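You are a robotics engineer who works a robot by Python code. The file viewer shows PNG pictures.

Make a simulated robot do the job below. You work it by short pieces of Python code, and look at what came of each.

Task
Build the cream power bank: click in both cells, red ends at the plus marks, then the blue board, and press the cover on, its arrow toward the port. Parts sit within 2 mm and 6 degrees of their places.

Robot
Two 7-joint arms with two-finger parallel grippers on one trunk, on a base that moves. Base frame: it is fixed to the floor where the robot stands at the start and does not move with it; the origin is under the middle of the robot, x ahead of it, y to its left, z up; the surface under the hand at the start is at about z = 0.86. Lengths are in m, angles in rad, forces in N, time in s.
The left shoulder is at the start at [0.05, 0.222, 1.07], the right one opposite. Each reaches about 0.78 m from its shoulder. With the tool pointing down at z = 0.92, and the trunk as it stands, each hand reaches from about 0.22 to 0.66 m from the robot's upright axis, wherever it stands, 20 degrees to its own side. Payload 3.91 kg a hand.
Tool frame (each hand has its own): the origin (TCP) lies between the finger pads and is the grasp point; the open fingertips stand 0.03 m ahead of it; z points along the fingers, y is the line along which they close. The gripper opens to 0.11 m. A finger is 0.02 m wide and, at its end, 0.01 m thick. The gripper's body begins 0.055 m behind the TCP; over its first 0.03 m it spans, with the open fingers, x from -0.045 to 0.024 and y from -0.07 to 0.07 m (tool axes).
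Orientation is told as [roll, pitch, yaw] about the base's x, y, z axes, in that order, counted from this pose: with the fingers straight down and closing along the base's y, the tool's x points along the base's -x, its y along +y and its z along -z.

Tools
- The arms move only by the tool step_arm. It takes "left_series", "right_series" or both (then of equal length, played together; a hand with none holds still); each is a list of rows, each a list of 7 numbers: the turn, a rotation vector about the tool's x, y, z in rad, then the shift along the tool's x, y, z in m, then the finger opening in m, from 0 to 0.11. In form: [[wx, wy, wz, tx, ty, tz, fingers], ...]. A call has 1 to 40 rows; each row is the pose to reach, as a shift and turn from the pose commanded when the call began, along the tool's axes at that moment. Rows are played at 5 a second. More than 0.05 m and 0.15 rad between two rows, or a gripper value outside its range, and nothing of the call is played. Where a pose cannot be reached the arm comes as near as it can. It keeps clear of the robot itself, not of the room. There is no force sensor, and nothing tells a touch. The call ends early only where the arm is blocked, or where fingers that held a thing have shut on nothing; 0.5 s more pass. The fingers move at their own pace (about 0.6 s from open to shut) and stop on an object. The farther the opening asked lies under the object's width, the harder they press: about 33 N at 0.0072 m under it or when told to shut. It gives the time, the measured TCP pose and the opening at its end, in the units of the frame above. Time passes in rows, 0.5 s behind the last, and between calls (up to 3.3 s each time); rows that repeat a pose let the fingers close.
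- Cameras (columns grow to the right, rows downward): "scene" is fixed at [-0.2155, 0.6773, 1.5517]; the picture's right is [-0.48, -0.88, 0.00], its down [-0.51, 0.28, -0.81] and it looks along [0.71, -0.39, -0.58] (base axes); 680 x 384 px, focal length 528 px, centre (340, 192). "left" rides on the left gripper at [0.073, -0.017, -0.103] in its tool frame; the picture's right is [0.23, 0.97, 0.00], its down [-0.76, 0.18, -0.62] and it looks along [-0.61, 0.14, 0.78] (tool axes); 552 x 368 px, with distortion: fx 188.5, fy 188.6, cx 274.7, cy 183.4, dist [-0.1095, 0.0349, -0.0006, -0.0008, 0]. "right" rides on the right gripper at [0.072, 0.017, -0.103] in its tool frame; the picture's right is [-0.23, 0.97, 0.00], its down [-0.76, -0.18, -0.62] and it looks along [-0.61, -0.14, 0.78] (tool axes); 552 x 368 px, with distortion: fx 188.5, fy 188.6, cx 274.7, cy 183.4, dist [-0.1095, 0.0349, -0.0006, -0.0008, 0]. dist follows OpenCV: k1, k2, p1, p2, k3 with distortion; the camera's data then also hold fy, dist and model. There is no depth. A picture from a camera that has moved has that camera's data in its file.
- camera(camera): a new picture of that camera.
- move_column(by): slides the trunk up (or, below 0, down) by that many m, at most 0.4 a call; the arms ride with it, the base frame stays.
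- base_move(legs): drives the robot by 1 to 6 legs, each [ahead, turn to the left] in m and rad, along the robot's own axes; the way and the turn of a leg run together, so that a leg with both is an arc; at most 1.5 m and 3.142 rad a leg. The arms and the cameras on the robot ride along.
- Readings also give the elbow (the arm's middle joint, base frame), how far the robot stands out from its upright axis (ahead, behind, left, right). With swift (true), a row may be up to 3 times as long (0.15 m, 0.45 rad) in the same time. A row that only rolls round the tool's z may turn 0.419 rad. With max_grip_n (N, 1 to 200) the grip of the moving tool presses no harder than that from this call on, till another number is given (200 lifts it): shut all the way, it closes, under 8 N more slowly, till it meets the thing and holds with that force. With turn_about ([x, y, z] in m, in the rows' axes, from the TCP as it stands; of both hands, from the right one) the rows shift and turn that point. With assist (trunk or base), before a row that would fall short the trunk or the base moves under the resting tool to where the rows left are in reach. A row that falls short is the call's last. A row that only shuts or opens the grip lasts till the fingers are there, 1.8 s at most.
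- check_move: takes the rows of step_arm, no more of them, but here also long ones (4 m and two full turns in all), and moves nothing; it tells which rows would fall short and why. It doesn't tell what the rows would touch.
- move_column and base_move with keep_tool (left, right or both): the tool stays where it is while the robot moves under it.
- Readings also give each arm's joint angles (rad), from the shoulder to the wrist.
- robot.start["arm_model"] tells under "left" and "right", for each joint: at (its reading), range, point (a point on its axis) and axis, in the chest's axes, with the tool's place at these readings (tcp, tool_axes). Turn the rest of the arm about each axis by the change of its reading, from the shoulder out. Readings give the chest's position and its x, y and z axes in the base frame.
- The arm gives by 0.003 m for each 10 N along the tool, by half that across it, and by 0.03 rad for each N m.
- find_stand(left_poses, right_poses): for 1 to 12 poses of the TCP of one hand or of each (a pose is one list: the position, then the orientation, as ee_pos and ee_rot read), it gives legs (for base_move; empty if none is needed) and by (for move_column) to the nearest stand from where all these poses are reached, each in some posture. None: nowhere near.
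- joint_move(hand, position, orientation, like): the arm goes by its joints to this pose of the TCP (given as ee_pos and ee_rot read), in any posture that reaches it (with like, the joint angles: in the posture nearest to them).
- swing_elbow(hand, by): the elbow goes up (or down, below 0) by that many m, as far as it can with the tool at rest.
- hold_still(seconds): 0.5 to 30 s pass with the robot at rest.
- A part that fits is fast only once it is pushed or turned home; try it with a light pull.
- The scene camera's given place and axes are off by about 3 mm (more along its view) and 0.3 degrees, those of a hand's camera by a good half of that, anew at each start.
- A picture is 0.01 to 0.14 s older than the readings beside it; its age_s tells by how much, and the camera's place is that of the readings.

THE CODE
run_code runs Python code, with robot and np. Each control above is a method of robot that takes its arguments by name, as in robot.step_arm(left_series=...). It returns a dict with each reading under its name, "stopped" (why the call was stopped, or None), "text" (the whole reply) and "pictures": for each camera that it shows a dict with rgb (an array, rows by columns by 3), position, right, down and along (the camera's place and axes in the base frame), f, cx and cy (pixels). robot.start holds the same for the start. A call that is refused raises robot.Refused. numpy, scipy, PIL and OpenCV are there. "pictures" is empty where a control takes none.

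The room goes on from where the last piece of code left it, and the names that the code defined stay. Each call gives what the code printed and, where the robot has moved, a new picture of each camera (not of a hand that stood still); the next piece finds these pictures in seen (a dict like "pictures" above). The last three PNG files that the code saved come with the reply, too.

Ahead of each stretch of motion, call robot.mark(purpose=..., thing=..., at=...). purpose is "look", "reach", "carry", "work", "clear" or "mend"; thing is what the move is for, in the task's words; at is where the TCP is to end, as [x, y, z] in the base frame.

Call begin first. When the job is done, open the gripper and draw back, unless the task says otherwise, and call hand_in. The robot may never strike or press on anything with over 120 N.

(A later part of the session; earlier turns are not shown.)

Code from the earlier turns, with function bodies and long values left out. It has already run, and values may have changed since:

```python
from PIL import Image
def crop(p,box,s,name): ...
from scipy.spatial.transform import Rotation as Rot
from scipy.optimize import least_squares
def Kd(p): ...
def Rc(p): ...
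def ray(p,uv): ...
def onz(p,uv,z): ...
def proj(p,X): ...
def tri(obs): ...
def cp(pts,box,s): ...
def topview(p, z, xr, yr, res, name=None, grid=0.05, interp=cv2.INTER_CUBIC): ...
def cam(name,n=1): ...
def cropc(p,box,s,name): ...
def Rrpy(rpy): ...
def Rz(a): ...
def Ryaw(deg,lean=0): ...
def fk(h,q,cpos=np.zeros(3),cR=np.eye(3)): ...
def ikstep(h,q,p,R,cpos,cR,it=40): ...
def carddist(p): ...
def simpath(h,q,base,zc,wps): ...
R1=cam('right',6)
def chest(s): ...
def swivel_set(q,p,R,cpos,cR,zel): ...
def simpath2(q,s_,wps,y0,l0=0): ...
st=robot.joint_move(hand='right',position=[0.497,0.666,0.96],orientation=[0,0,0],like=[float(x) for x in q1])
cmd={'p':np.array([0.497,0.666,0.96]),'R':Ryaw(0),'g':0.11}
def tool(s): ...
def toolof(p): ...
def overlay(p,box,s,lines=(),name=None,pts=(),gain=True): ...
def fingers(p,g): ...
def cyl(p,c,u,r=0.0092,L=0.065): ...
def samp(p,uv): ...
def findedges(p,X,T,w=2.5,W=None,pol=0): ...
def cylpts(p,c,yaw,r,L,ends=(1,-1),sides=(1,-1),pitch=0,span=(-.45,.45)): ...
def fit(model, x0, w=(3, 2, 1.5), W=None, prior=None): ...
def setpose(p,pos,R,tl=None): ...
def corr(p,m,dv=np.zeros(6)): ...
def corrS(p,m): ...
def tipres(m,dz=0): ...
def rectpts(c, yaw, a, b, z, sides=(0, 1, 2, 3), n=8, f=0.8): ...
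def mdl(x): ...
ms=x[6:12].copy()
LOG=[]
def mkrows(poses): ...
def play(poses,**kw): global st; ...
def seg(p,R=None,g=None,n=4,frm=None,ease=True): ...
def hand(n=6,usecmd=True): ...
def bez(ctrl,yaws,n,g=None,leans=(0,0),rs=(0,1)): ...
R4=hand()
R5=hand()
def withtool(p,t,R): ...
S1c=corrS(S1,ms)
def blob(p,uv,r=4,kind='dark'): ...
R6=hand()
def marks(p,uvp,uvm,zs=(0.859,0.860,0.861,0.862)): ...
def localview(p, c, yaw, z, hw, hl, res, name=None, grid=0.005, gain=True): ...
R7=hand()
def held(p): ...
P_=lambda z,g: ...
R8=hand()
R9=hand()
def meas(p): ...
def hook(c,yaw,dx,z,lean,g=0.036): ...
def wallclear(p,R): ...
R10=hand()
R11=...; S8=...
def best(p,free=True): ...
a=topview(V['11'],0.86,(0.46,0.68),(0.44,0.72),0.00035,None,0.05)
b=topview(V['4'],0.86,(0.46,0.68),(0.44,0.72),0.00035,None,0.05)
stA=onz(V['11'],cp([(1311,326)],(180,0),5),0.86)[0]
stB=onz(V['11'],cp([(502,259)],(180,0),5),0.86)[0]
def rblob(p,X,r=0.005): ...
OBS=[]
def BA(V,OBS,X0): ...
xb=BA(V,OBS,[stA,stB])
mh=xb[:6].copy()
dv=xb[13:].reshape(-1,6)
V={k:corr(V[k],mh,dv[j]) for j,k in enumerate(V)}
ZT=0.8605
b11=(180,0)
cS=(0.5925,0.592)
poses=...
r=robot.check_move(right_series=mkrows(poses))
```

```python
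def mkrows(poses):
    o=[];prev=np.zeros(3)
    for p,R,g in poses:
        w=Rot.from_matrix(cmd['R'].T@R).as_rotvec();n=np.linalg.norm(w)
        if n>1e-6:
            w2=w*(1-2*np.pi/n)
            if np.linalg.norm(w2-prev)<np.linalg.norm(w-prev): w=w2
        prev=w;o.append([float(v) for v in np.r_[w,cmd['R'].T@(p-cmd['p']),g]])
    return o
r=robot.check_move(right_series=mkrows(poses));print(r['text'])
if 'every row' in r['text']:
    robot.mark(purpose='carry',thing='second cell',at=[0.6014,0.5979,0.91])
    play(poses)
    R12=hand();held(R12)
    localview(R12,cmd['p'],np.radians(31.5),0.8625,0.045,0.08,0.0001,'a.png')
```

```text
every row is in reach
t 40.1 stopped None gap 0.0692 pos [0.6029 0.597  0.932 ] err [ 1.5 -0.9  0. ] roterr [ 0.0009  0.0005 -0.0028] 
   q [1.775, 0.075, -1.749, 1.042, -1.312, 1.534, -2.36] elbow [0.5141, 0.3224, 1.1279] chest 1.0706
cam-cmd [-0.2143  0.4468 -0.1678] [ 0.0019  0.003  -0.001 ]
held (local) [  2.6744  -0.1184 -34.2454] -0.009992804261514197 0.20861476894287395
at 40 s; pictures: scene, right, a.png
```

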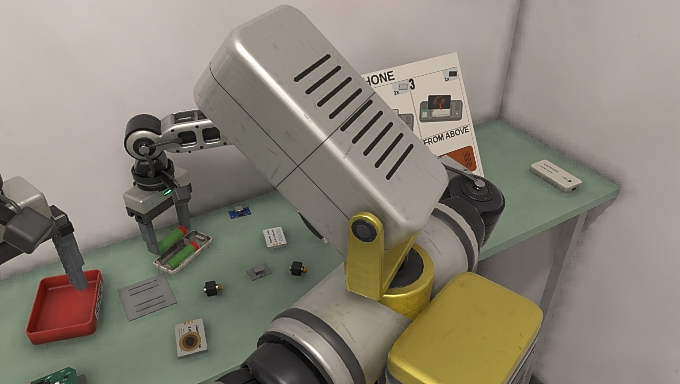

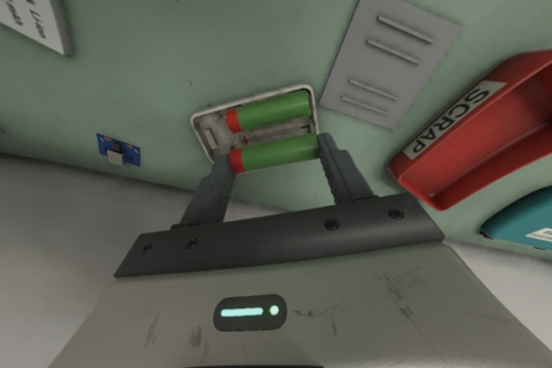

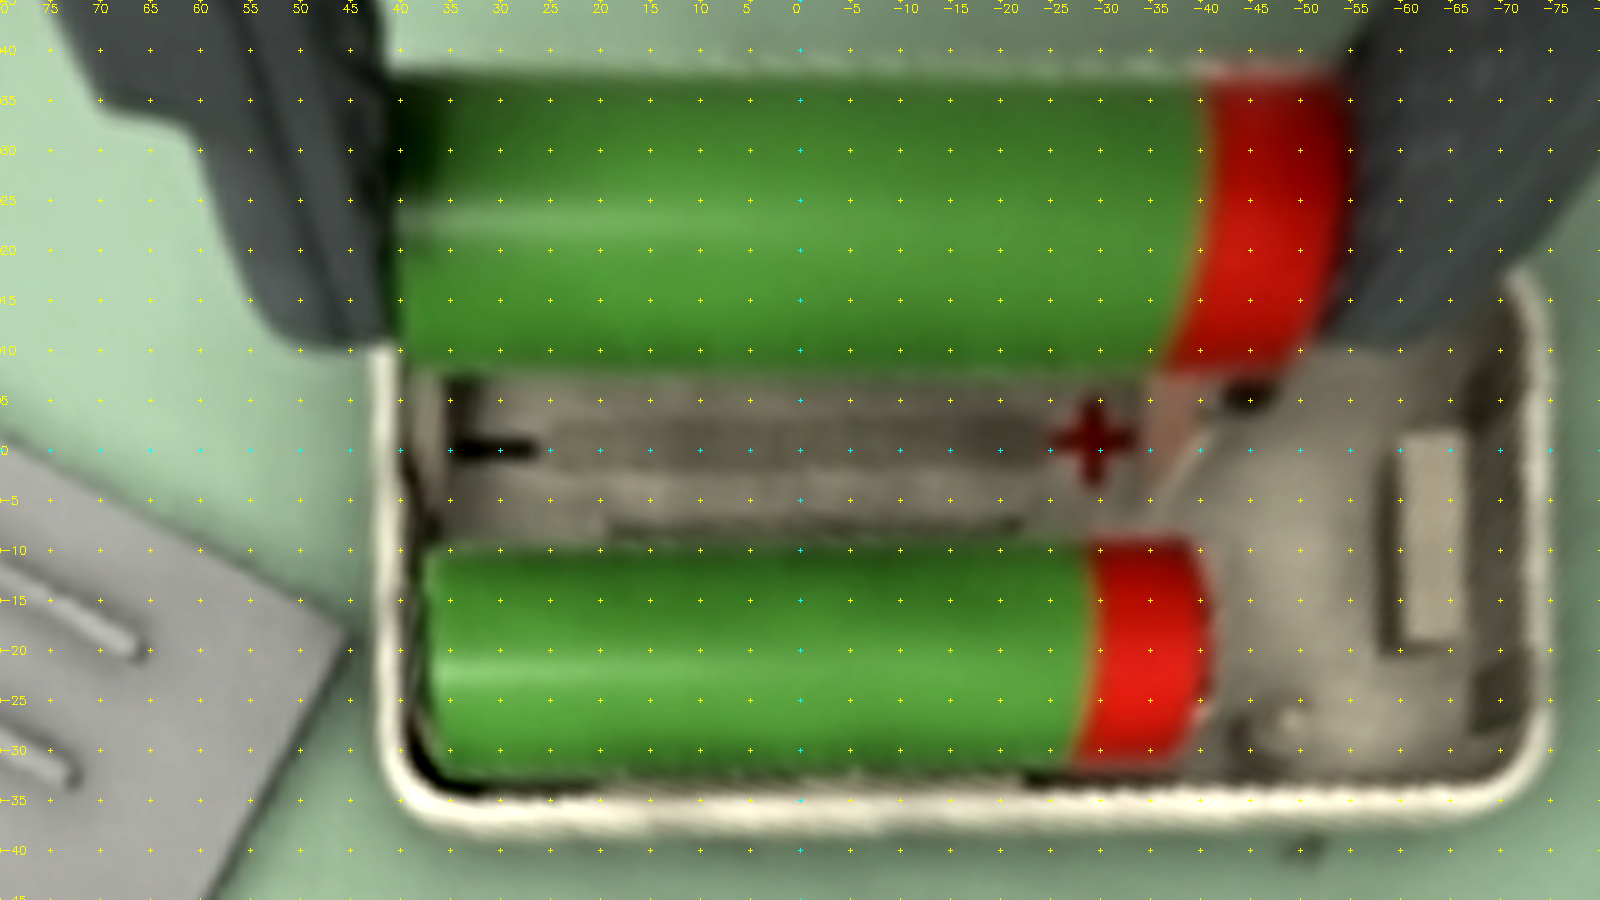

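```python
pF=cmd['p']+Rz(np.radians(31.5))@[-0.0005,0.0005,0];RF=Ryaw(32.3)
F_=lambda z,g:(np.r_[pF[:2],z],RF,g)
play([F_(z,0.061) for z in (0.928,0.921,0.915,0.910)])
R13=hand();held(R13)
localview(meas(R13),pF,np.radians(32.3),0.872,0.045,0.08,0.0001,'a.png')
overlay(cam('scene',4),(110,200,230,290),10,[],'c.png');
```

```text
t 41.2 stopped None gap 0.0692 pos [0.6006 0.5981 0.9108] err [-0.1124  0.0349  0.8   ] roterr [0.0031 0.0008 0.0013] 
   q [1.754, 0.073, -1.792, 1.052, -1.307, 1.482, -2.37] elbow [0.5142, 0.3218, 1.1222] chest 1.0707
cam-cmd [-0.8302 -0.9262  1.1463] [0.001  0.0011 0.0018]
held (local) [  2.5405  -0.1475 -34.191 ] -0.010370720178399066 0.20512347437085224
at 41 s; pictures: scene, right, a.png, c.png
```

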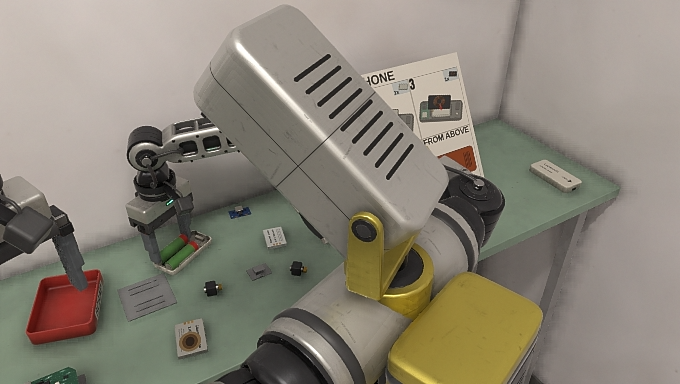

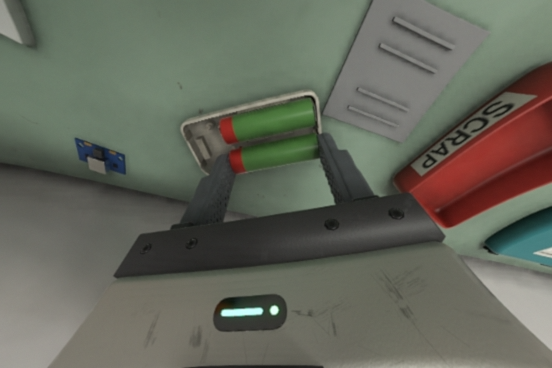

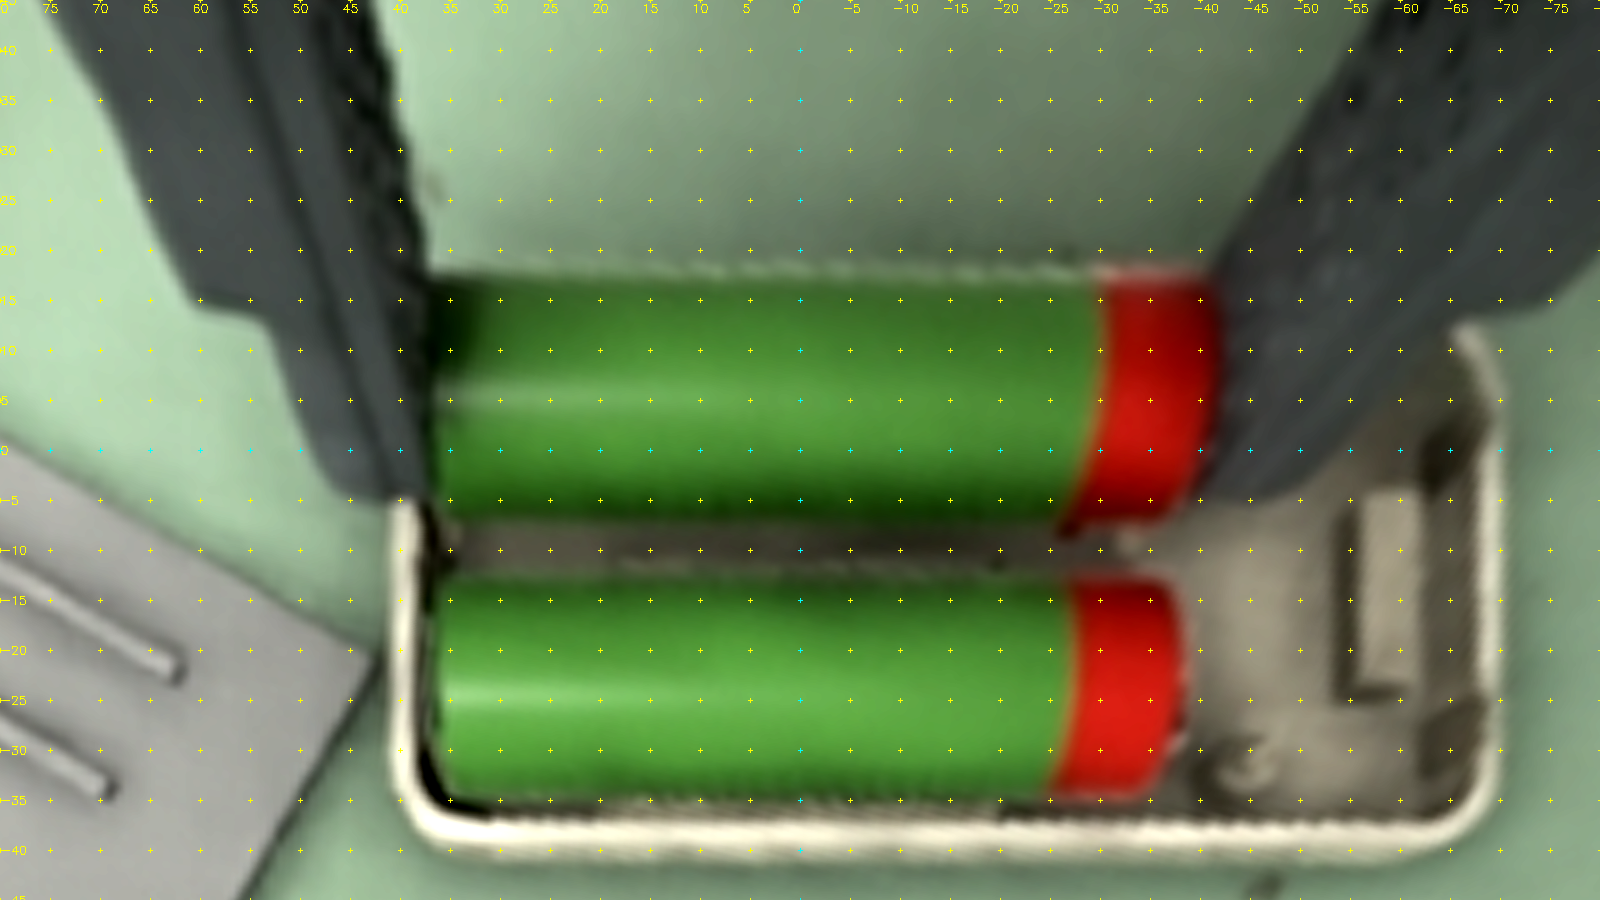

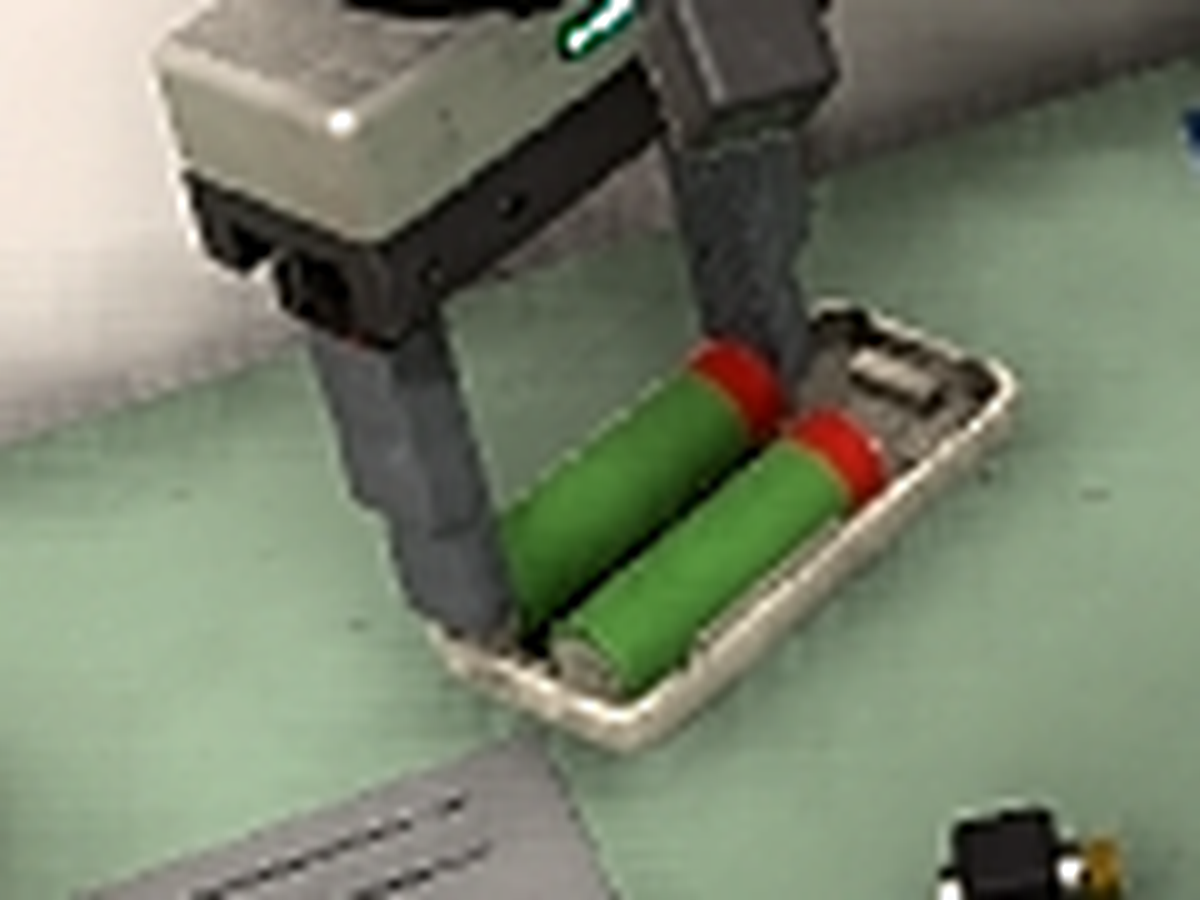

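```python
robot.mark(purpose='work',thing='second cell',at=[float(pF[0]),float(pF[1]),0.913])
play([F_(0.9105,0.078),F_(0.918,0.078),F_(0.925,0.078),F_(0.925,0.026)]+[F_(z,0.026) for z in (0.919,0.914,0.909,0.905)])
R14=hand()
localview(meas(R14),pF,np.radians(32.3),0.872,0.045,0.08,0.0001,'a.png')
overlay(cam('scene',4),(110,200,230,290),10,[],'c.png');
V['12']=best(R12);V['13']=best(R13,False);V['14']=best(R14,False)
ims=[localview(V[k],(0.667,0.441),0,0.8622,0.025,0.035,0.0001) for k in ('5','7','10','12')]
Image.fromarray(np.vstack([np.hstack(ims[:2]),np.hstack(ims[2:])])).save('b.png')
for k in ('5','7','10','12'): print(V[k]['position']-[0.667,0.441,0.8622])
```

```text
t 43.9 stopped None gap 0.0264 pos [0.6002 0.5974 0.914 ] err [-0.5124 -0.6651  9.    ] roterr [ 0.0043 -0.0068  0.0013] 
   q [1.756, 0.077, -1.787, 1.059, -1.316, 1.482, -2.367] elbow [0.5164, 0.3212, 1.1211] chest 1.0707
cam-cmd [ 0.5154 -1.1012  8.2777] [ 0.0044 -0.0067  0.0001]
[-0.1198  0.1556  0.1852]
[-0.1232  0.1557  0.1487]
[-0.1542  0.172   0.1355]
[-0.1369  0.1342  0.1729]
at 44 s; pictures: scene, right, a.png, c.png, b.png
```

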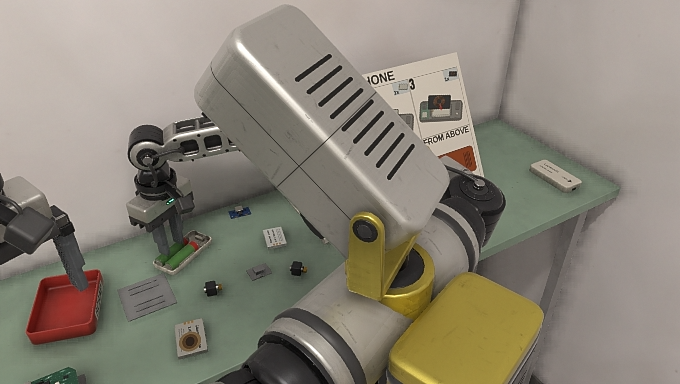

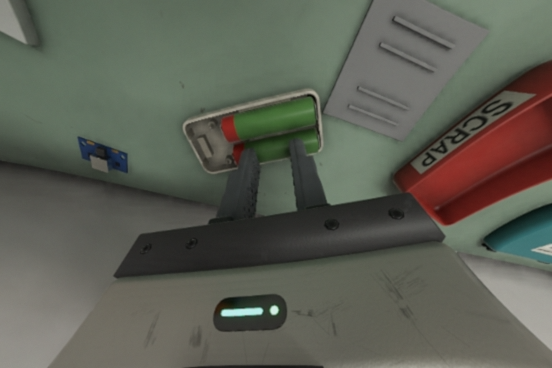

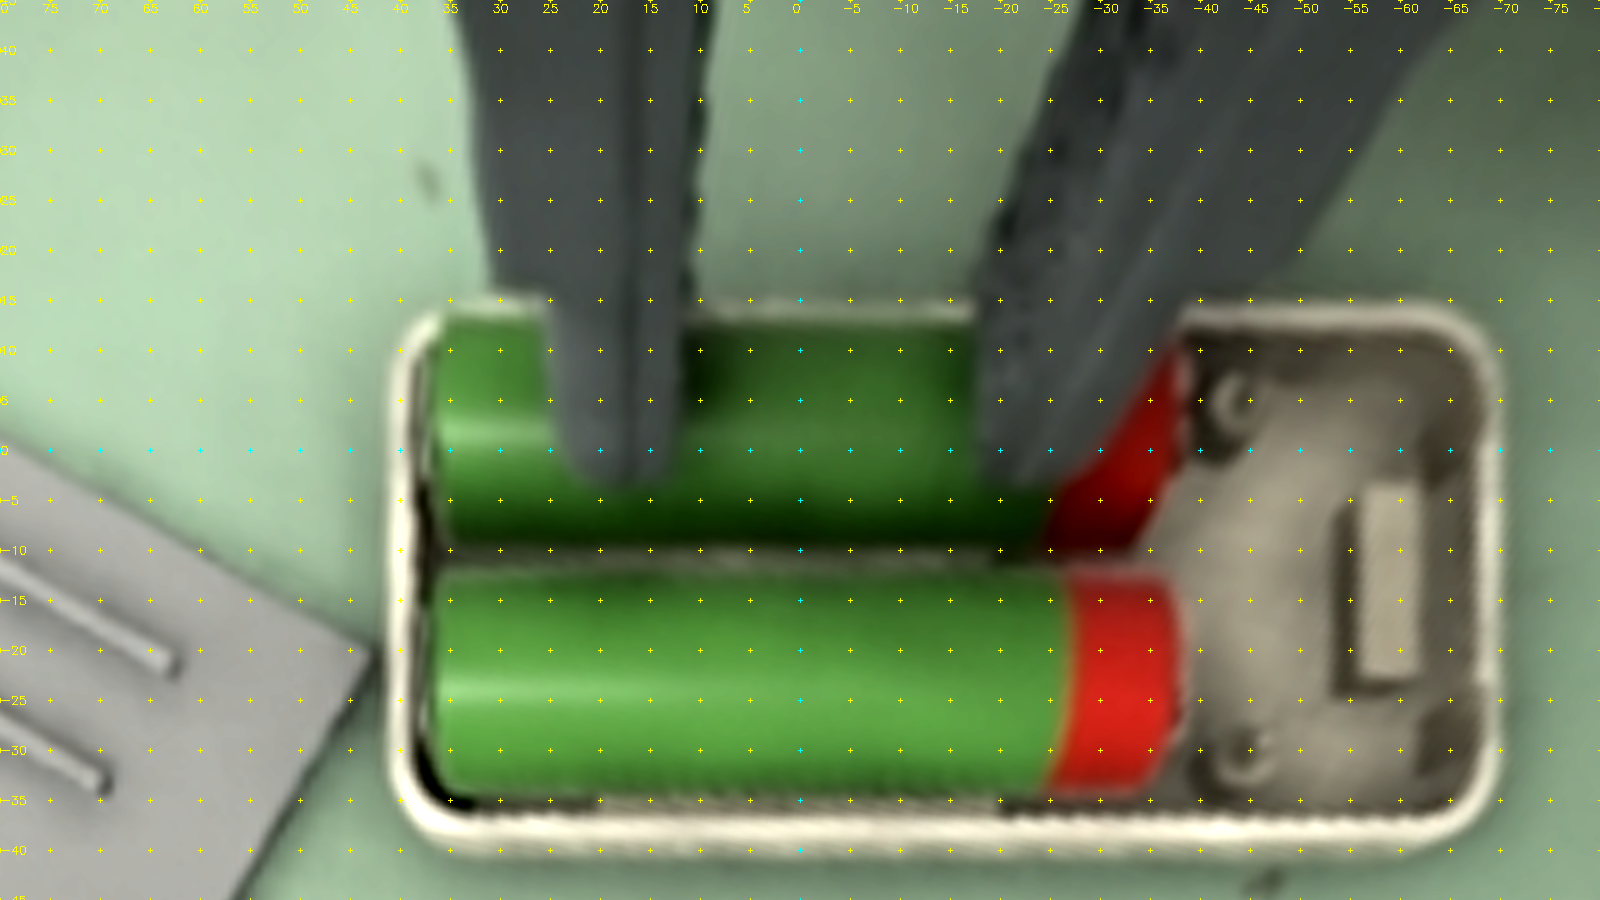

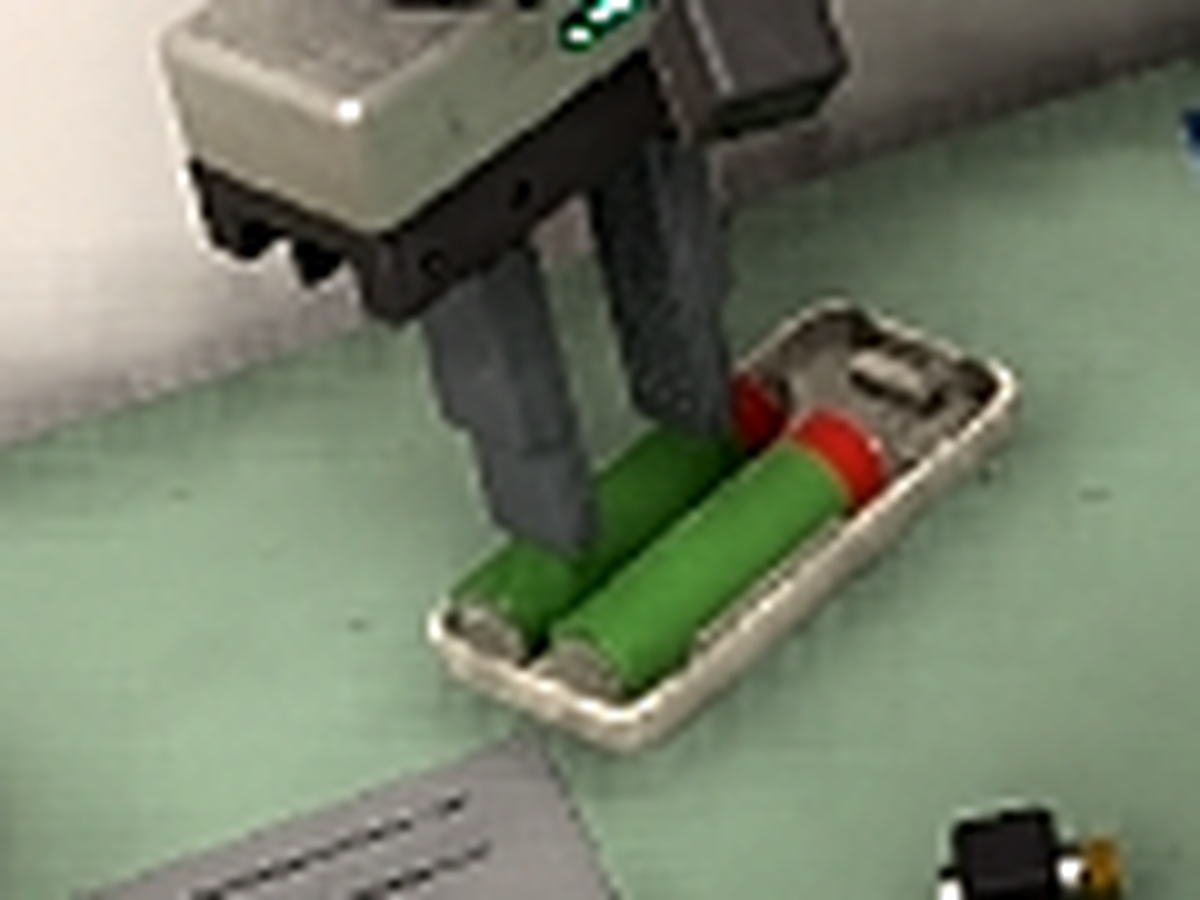

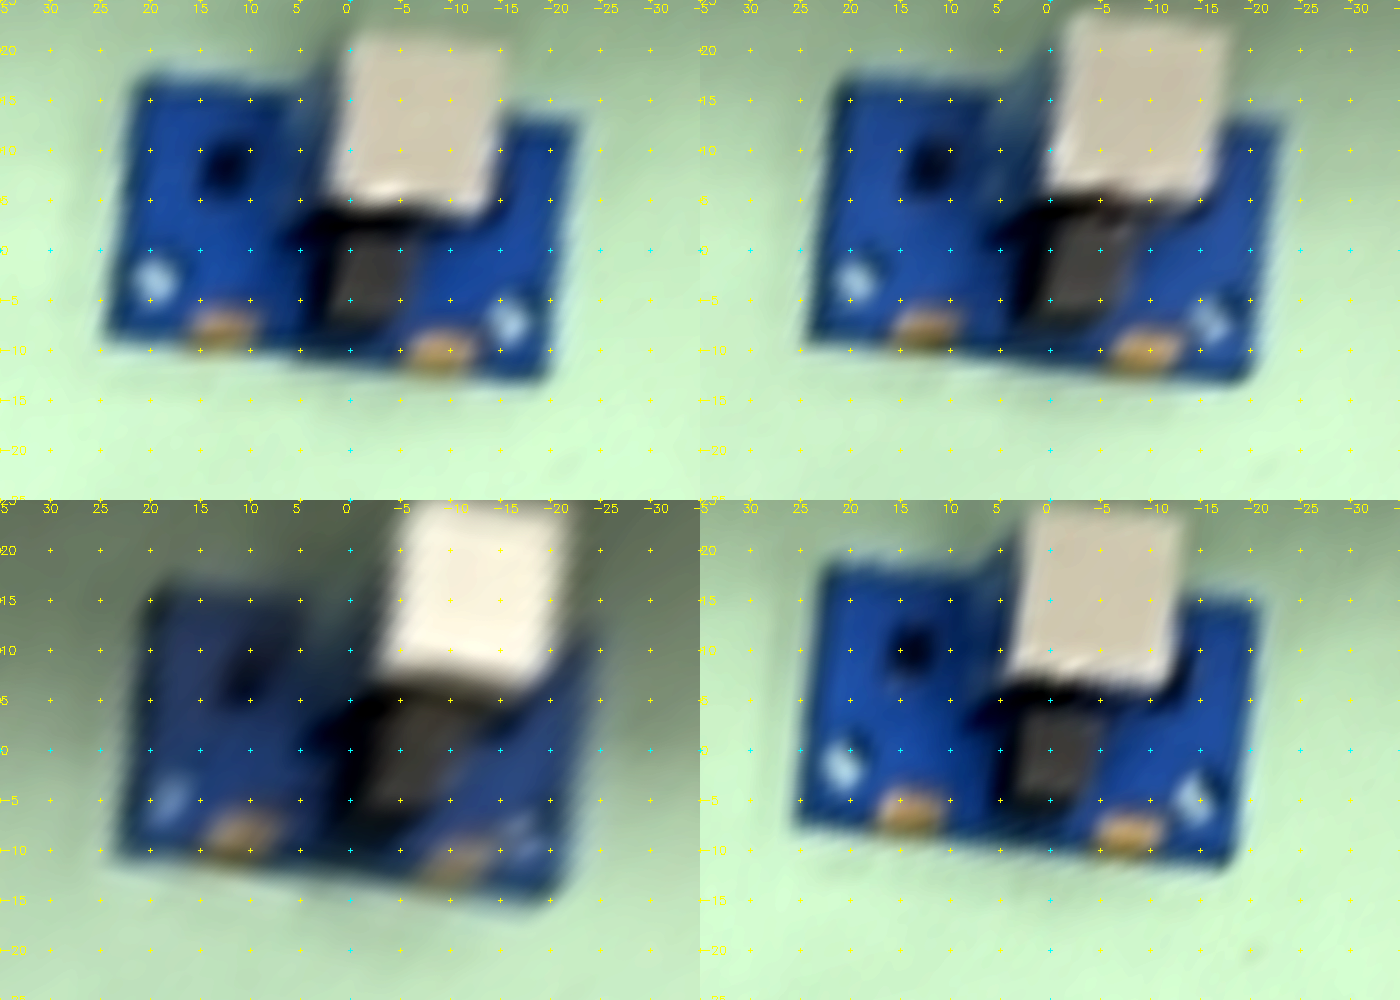

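```python
cpos,cR=chest(st);q0=np.array(st['right_joint angles'])
def armclear(pts):
    return min(carddist(pts[4]+(pts[5]-pts[4])*u) for u in np.linspace(0,1,21)),carddist(pts[3])
RB=Ryaw(-5.7,13);tipB=np.array([0.676,0.4413,0.8653]);pB=tipB-RB@[0,0,0.03];print(pB)
def track(q,pa,Ra,pb,Rb,cpos,cR):
    for p,R,g in seg(pb,Rb,0,15,(pa,Ra,0)): q,e,pts=ikstep('right',q,p,R,cpos,cR)
    return q,pts
for dz in (0,0.05,0.1):
    c=cpos+[0,0,dz];q,pts=track(q0,cmd['p'],cmd['R'],pB,RB,c,cR);print(dz,'as is',q,pts[3],armclear(pts))
    for ze in (1.18,1.21,1.235,1.26,1.29):
        qq,pts=swivel_set(q,pB,RB,c,cR,ze);print('   ',ze,np.round(qq,2),pts[3],np.round(armclear(pts),3))
print(tri([(S1c,np.array([285,93.])),(corr(R1,mh),np.array([88,302.]))]))
topview(V['14'],ZT,(0.45,0.76),(0.25,0.75),0.0004,'a.png',0.05);
```

```text
[0.6693 0.442  0.8945]
0 as is [ 1.8531  0.5489 -1.9583  1.5272 -1.5443  1.3171 -1.6981] [0.5299 0.1803 1.1372] (np.float64(0.03180365585774756), np.float64(0.10891735332841064))
    1.18 [ 2.02  0.47 -2.21  1.53 -1.37  1.15 -1.72] [0.5189 0.197  1.1777] [0.045 0.137]
    1.21 [ 2.13  0.37 -2.42  1.53 -1.19  1.01 -1.77] [0.5055 0.2179 1.2084] [0.058 0.163]
    1.235 [ 2.21  0.28 -2.57  1.53 -1.03  0.9  -1.83] [0.4924 0.2388 1.2291] [0.069 0.185]
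    1.26 [ 2.21  0.28 -2.57  1.53 -1.03  0.9  -1.83] [0.4924 0.2388 1.2291] [0.069 0.185]
    1.29 [ 2.21  0.28 -2.57  1.53 -1.03  0.9  -1.83] [0.4924 0.2388 1.2291] [0.069 0.185]
0.05 as is [ 1.77    0.5337 -2.0046  1.5177 -1.6096  1.2254 -1.6631] [0.5347 0.1863 1.1653] (np.float64(0.03562759601749674), np.float64(0.11804242966753574))
    1.18 [ 1.82  0.51 -2.08  1.52 -1.56  1.17 -1.66] [0.5329 0.1914 1.1777] [0.039 0.125]
    1.21 [ 1.94  0.44 -2.27  1.52 -1.42  1.05 -1.67] [0.5263 0.2076 1.2074] [0.049 0.146]
    1.235 [ 2.03  0.36 -2.44  1.52 -1.28  0.93 -1.71] [0.5173 0.2269 1.2322] [0.06  0.167]
    1.26 [ 2.09  0.28 -2.57  1.52 -1.14  0.83 -1.75] [0.5077 0.2458 1.2501] [0.069 0.186]
    1.29 [ 2.09  0.28 -2.57  1.52 -1.14  0.83 -1.75] [0.5077 0.2458 1.2501] [0.069 0.186]
0.1 as is [ 1.6813  0.5061 -2.0483  1.4785 -1.6706  1.1354 -1.6351] [0.538  0.1953 1.1915] (np.float64(0.04014529741632841), np.float64(0.12760386922016154))
    1.18 [ 1.64  0.52 -1.98  1.48 -1.71  1.18 -1.64] [0.5382 0.1909 1.1813] [0.038 0.122]
    1.21 [ 1.75  0.47 -2.15  1.48 -1.6   1.07 -1.63] [0.5368 0.2035 1.2076] [0.045 0.137]
    1.235 [ 1.84  0.41 -2.32  1.48 -1.48  0.96 -1.63] [0.5328 0.2198 1.2323] [0.053 0.156]
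    1.26 [ 1.93  0.31 -2.49  1.48 -1.32  0.83 -1.66] [0.5249 0.2427 1.2573] [0.065 0.179]
    1.29 [ 1.97  0.27 -2.57  1.48 -1.24  0.77 -1.69] [0.5203 0.2542 1.2671] [0.07  0.189]
(array([0.6512, 0.326 , 1.121 ]), [array([-0.5712, -0.5018]), array([-0.3664, -1.0165])])
at 44 s; pictures: a.png
```

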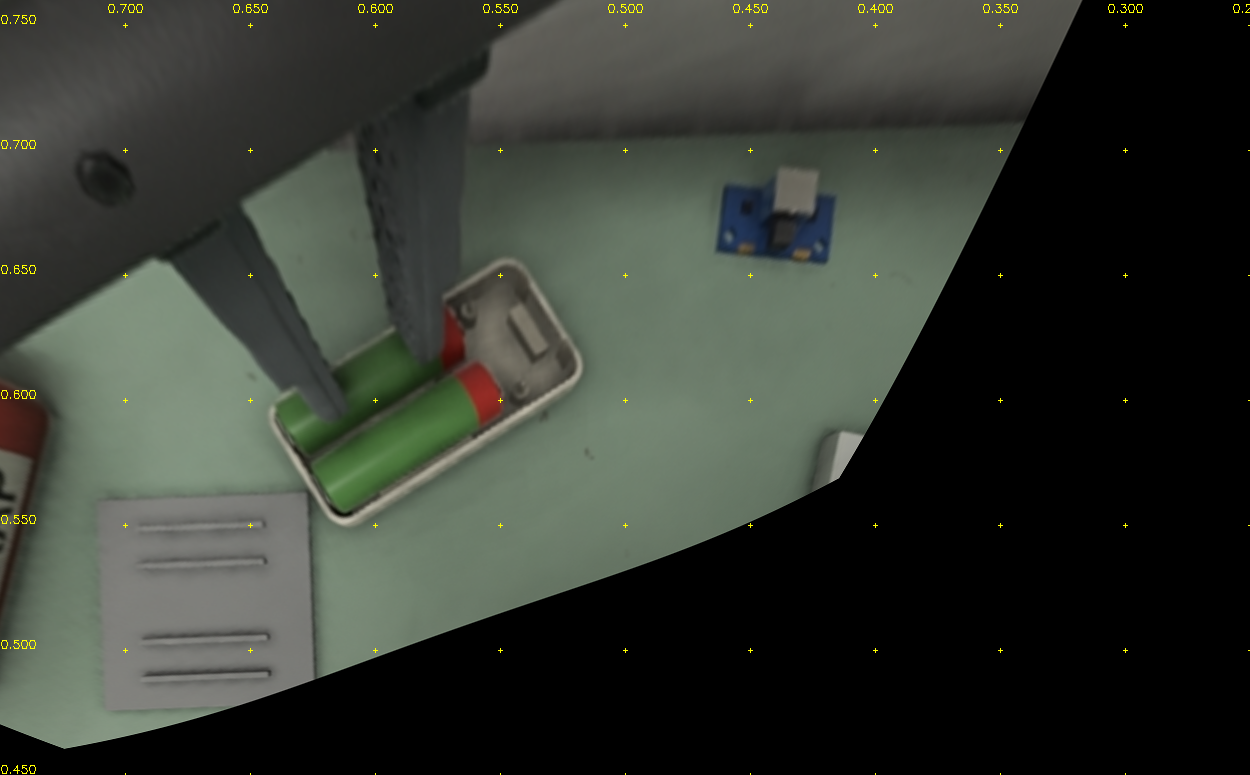

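```python
def j3_set(q,p,R,cpos,cR,j3):
    for k in range(300):
        t,Rt,pts,axs=fk('right',q,cpos,cR)
        if abs(q[2]-j3)<0.02: break
        J=np.r_[np.cross(axs,t-pts).T,axs.T];n=np.linalg.svd(J)[2][-1]
        q,e,pts=ikstep('right',q+0.03*n*np.sign(n[2])*np.sign(j3-q[2]),p,R,cpos,cR)
    return q,pts
for hd in (22.2,10,0,-8):
  for ln in (13,20,25):
    Rb=Ryaw(-5.7,ln);pb=tipB-Rb@[0,0,0.03];cr=Rz(np.radians(hd));q,pts=track(q0,cmd['p']-[0.05,0.05,0],cmd['R'],pb,Rb,cpos,cr);o=[]
    for j3 in (-1.9,-2.2,-2.45):
        qq,pts=j3_set(q,pb,Rb,cpos,cr,j3);o.append((round(pts[3][2],3),round(armclear(pts)[0],3)))
    print(hd,ln,np.array(o).tolist())
# forearm size in the scene picture
s11=[s for c,s in LOG if abs(s['time_s']-31.3)<0.1][0];c_,r_=chest(s11);t,R,pts,axs=fk('right',np.array(s11['right_joint angles']),c_,r_)
u=axs[4];w=axs[5];v=np.cross(u,w)
Ls=[[pts[4],pts[5]]]+[[pts[5]-u*d+a*0.03*v+b*0.03*w for a,b in((1,1),(1,-1),(-1,-1),(-1,1),(1,1))] for d in (0.06,0.1,0.14,0.18)]
overlay(corrS(S8,ms),(70,90,250,260),7,Ls,'a.png');
```

```text
22.2 13 [[1.13, 0.03], [1.173, 0.043], [1.211, 0.059]]
22.2 20 [[1.129, 0.04], [1.174, 0.055], [1.215, 0.071]]
22.2 25 [[1.125, 0.047], [1.175, 0.062], [1.218, 0.08]]
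10 13 [[1.129, 0.044], [1.172, 0.059], [1.203, 0.074]]
10 20 [[1.132, 0.055], [1.176, 0.07], [1.213, 0.086]]
10 25 [[1.13, 0.062], [1.18, 0.078], [1.217, 0.094]]
0 13 [[1.119, 0.058], [1.154, 0.07], [1.177, 0.082]]
0 20 [[1.127, 0.068], [1.166, 0.081], [1.192, 0.093]]
0 25 [[1.128, 0.074], [1.171, 0.088], [1.201, 0.102]]
-8 13 [[1.103, 0.071], [1.127, 0.079], [1.13, 0.08]]
-8 20 [[1.114, 0.078], [1.147, 0.088], [1.163, 0.096]]
-8 25 [[1.116, 0.083], [1.156, 0.095], [1.177, 0.105]]
at 44 s; pictures: a.png
```

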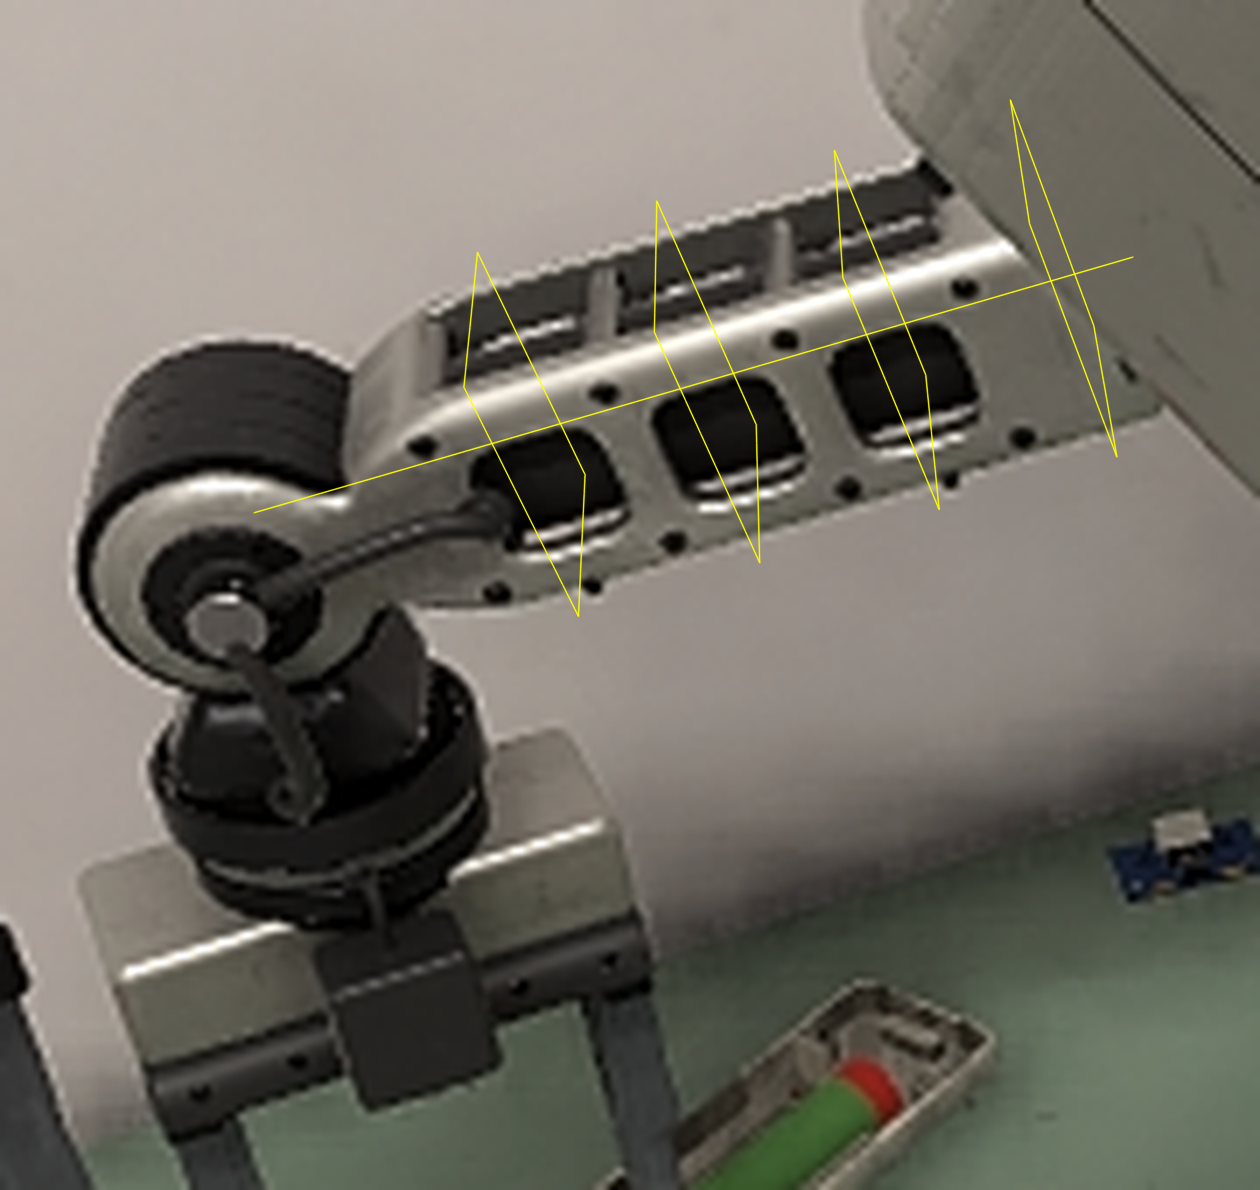

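```python
robot.mark(purpose='reach',thing='blue board',at=[float(v) for v in pB])
play(bez([(pF[0],pF[1],0.94),(0.592,0.585,0.95)],(32.3,20),4,g=0.026,leans=(0,12),rs=(0.3,1)))
b_old=np.array(st['robot x, y, heading']);R15=hand()
st=robot.base_move(legs=[[0.0,-0.2]]);print(st['text'])
pp=st['pictures']['right'];t1,Ra=toolof(pp);t2,Rb=tool(st)
cmd['p']=(t1+t2)/2;cmd['R']=Rot.from_matrix([Ra,Rb]).mean().as_matrix()
R16=hand()
localview(R16,(0.669,0.442),np.radians(-5.7),0.8622,0.025,0.035,0.00006,'a.png')
localview(R15,pF,np.radians(32.3),0.872,0.045,0.08,0.0001,'b.png');
```

```text
t 45.2 stopped None gap 0.0264 pos [0.593  0.5852 0.9505] err [1.  0.2 0.5] roterr [-0.0033  0.0003  0.0003] 
   q [1.888, 0.187, -1.81, 1.36, -1.422, 1.391, -1.957] elbow [0.518, 0.2886, 1.1605] chest 1.0707
cam-cmd [0.0681 0.1062 0.6163] [-0.0043 -0.0007  0.0004]
time_s: 46.5
left_ee_pos: [0.3098, 0.7526, 1.1847]
left_ee_rot: [-0.001, 0.0, 0.182]
left_finger_gap: 0.1094
left_joint angles: [0.14, 2.199, 0.597, 1.874, -0.679, 1.946, -2.499]
left_elbow: [0.0676, 0.8539, 1.2542]
right_ee_pos: [0.62, 0.4847, 0.9505]
right_ee_rot: [-0.004, -0.207, 0.148]
right_finger_gap: 0.0264
right_joint angles: [1.888, 0.188, -1.808, 1.36, -1.422, 1.393, -1.96]
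right_elbow: [0.4876, 0.2072, 1.1602]
trunk travel left (down, up): [-0.312, 0.17]
robot x, y, heading: [0.111, 0.4016, 0.183]
stands out: [0.547, 0.293, 0.531, 0.325]
chest position: [0.111, 0.4013, 1.0707]
chest axes: [[0.9832, 0.1826, 0.0], [-0.1826, 0.9832, -0.0001], [-0.0001, 0.0001, 1.0]]
Traceback (most recent call last):
  File "code33", line 6, in <module>
    pp=st['pictures']['right'];t1,Ra=toolof(pp);t2,Rb=tool(st)
       ~~~~~~~~~~~~~~^^^^^^^^^
KeyError: 'right'
at 46 s; pictures: scene, right, left
```

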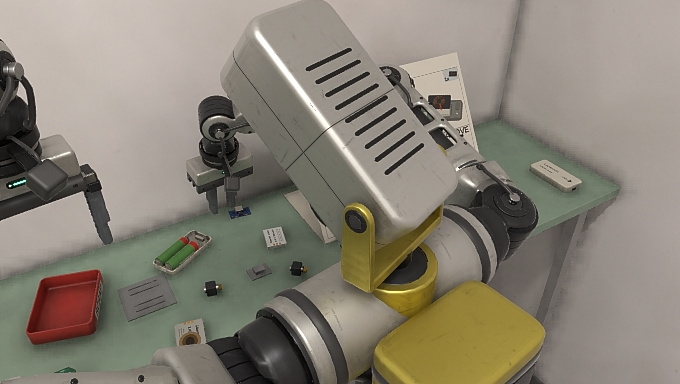

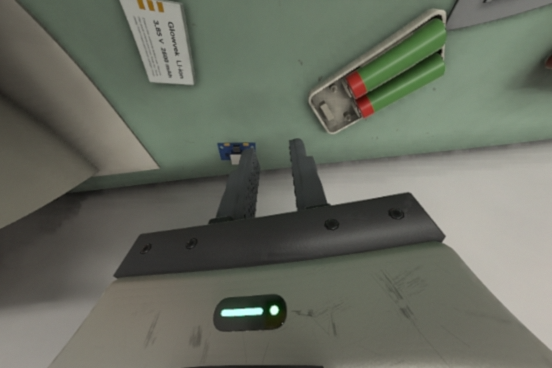

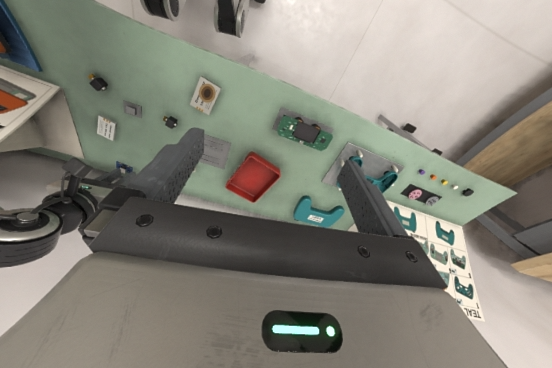

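```python
t1,Ra=toolof(seen['right']);t2,Rb=tool(st)
cmd['p']=(t1+t2)/2;cmd['R']=Rot.from_matrix([Ra,Rb]).mean().as_matrix()
R16=hand();V['15']=best(R15);V['16']=best(R16,False)
localview(R16,(0.669,0.442),np.radians(-5.7),0.8622,0.025,0.035,0.00006,'a.png')
cB=pF[:2]+(Rz(np.radians(32.3))@[-0.012,-0.052,0])[:2];print(cB)
ims=[localview(V[k],cB,np.radians(32.3-90),0.8685,0.025,0.035,0.0001) for k in ('11','14','15','16')]
Image.fromarray(np.vstack([np.hstack(ims[:2]),np.hstack(ims[2:])])).save('b.png')
for k in ('11','14','15','16'): print(Rz(np.radians(32.3-90)).T@(V[k]['position']-[*cB,0.8685]))
cpos,cR=chest(st);q0=np.array(st['right_joint angles'])
RB=Ryaw(-5.7,14);pH=np.array([0.673,0.4416,0.890])-RB@[0,0,0.03]
q,pts=track(q0,cmd['p'],cmd['R'],pH,RB,cpos,cR);q1,pts=j3_set(q,pH,RB,cpos,cR,-2.42);print(q1)
def wallclear(p,R):
    pts=[[x_,y_,z_] for x_ in(-0.025,0.025) for y_ in(-0.07,0.07) for z_ in(-0.055,-0.11)]+[[-0.045,y_,z_] for y_ in(-0.02,0.02) for z_ in(-0.055,-0.11)]+[[0.055*np.cos(a),0.055*np.sin(a),-0.19] for a in np.arange(0,6.3,0.3)]+[[0.115,y_,-0.12] for y_ in(-0.01,0.05)]
    X=np.array(pts)@R.T+p;return (0.731-0.036*X[:,1]-X[:,0]).min()
for s in np.linspace(0,1,6):
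    t,Rt,pts,_=fk('right',q0+(q1-q0)*s,cpos,cR);print(t,Rt[:,2],pts[3],np.round(armclear(pts),3),round(wallclear(t,Rt),3))
q,pts=track(q1,pH,RB,tipB-RB@[0,0,0.03],RB,cpos,cR);print(q,armclear(pts))
```

```text
cam-cmd [-0.1888 -0.1126 -0.251 ] [ 0.0002  0.0003 -0.0003]
[0.6184 0.5477]
[-0.0886  0.055   0.1694]
[-0.0696 -0.0624  0.1476]
[-0.0835 -0.0887  0.1675]
[-0.0005 -0.1097  0.1675]
[ 2.1323  0.0521 -2.4083  1.2917 -0.9646  1.0076 -1.9601]
[0.6189 0.4847 0.9508] [ 0.2044  0.0269 -0.9785] [0.4853 0.2076 1.1586] [0.099 0.157] 0.06
[0.6208 0.4822 0.938 ] [ 0.1907  0.012  -0.9816] [0.481  0.2143 1.1704] [0.099 0.167] 0.058
[0.6265 0.4764 0.9277] [ 0.1859 -0.0009 -0.9826] [0.4759 0.2206 1.1821] [0.097 0.177] 0.052
[0.6359 0.4677 0.9208] [ 0.1917 -0.0112 -0.9814] [0.4702 0.2265 1.1938] [0.095 0.187] 0.044
[0.6491 0.4562 0.9177] [ 0.2096 -0.0187 -0.9776] [0.4639 0.2321 1.2053] [0.09  0.198] 0.032
[0.6658 0.4423 0.9191] [ 0.2408 -0.024  -0.9703] [0.4568 0.2373 1.2167] [0.084 0.209] 0.016
[ 2.0855  0.0403 -2.431   1.283  -0.9864  0.9636 -1.9463] (np.float64(0.07456662972734769), np.float64(0.19796335485329283))
at 46 s; pictures: a.png, b.png
```

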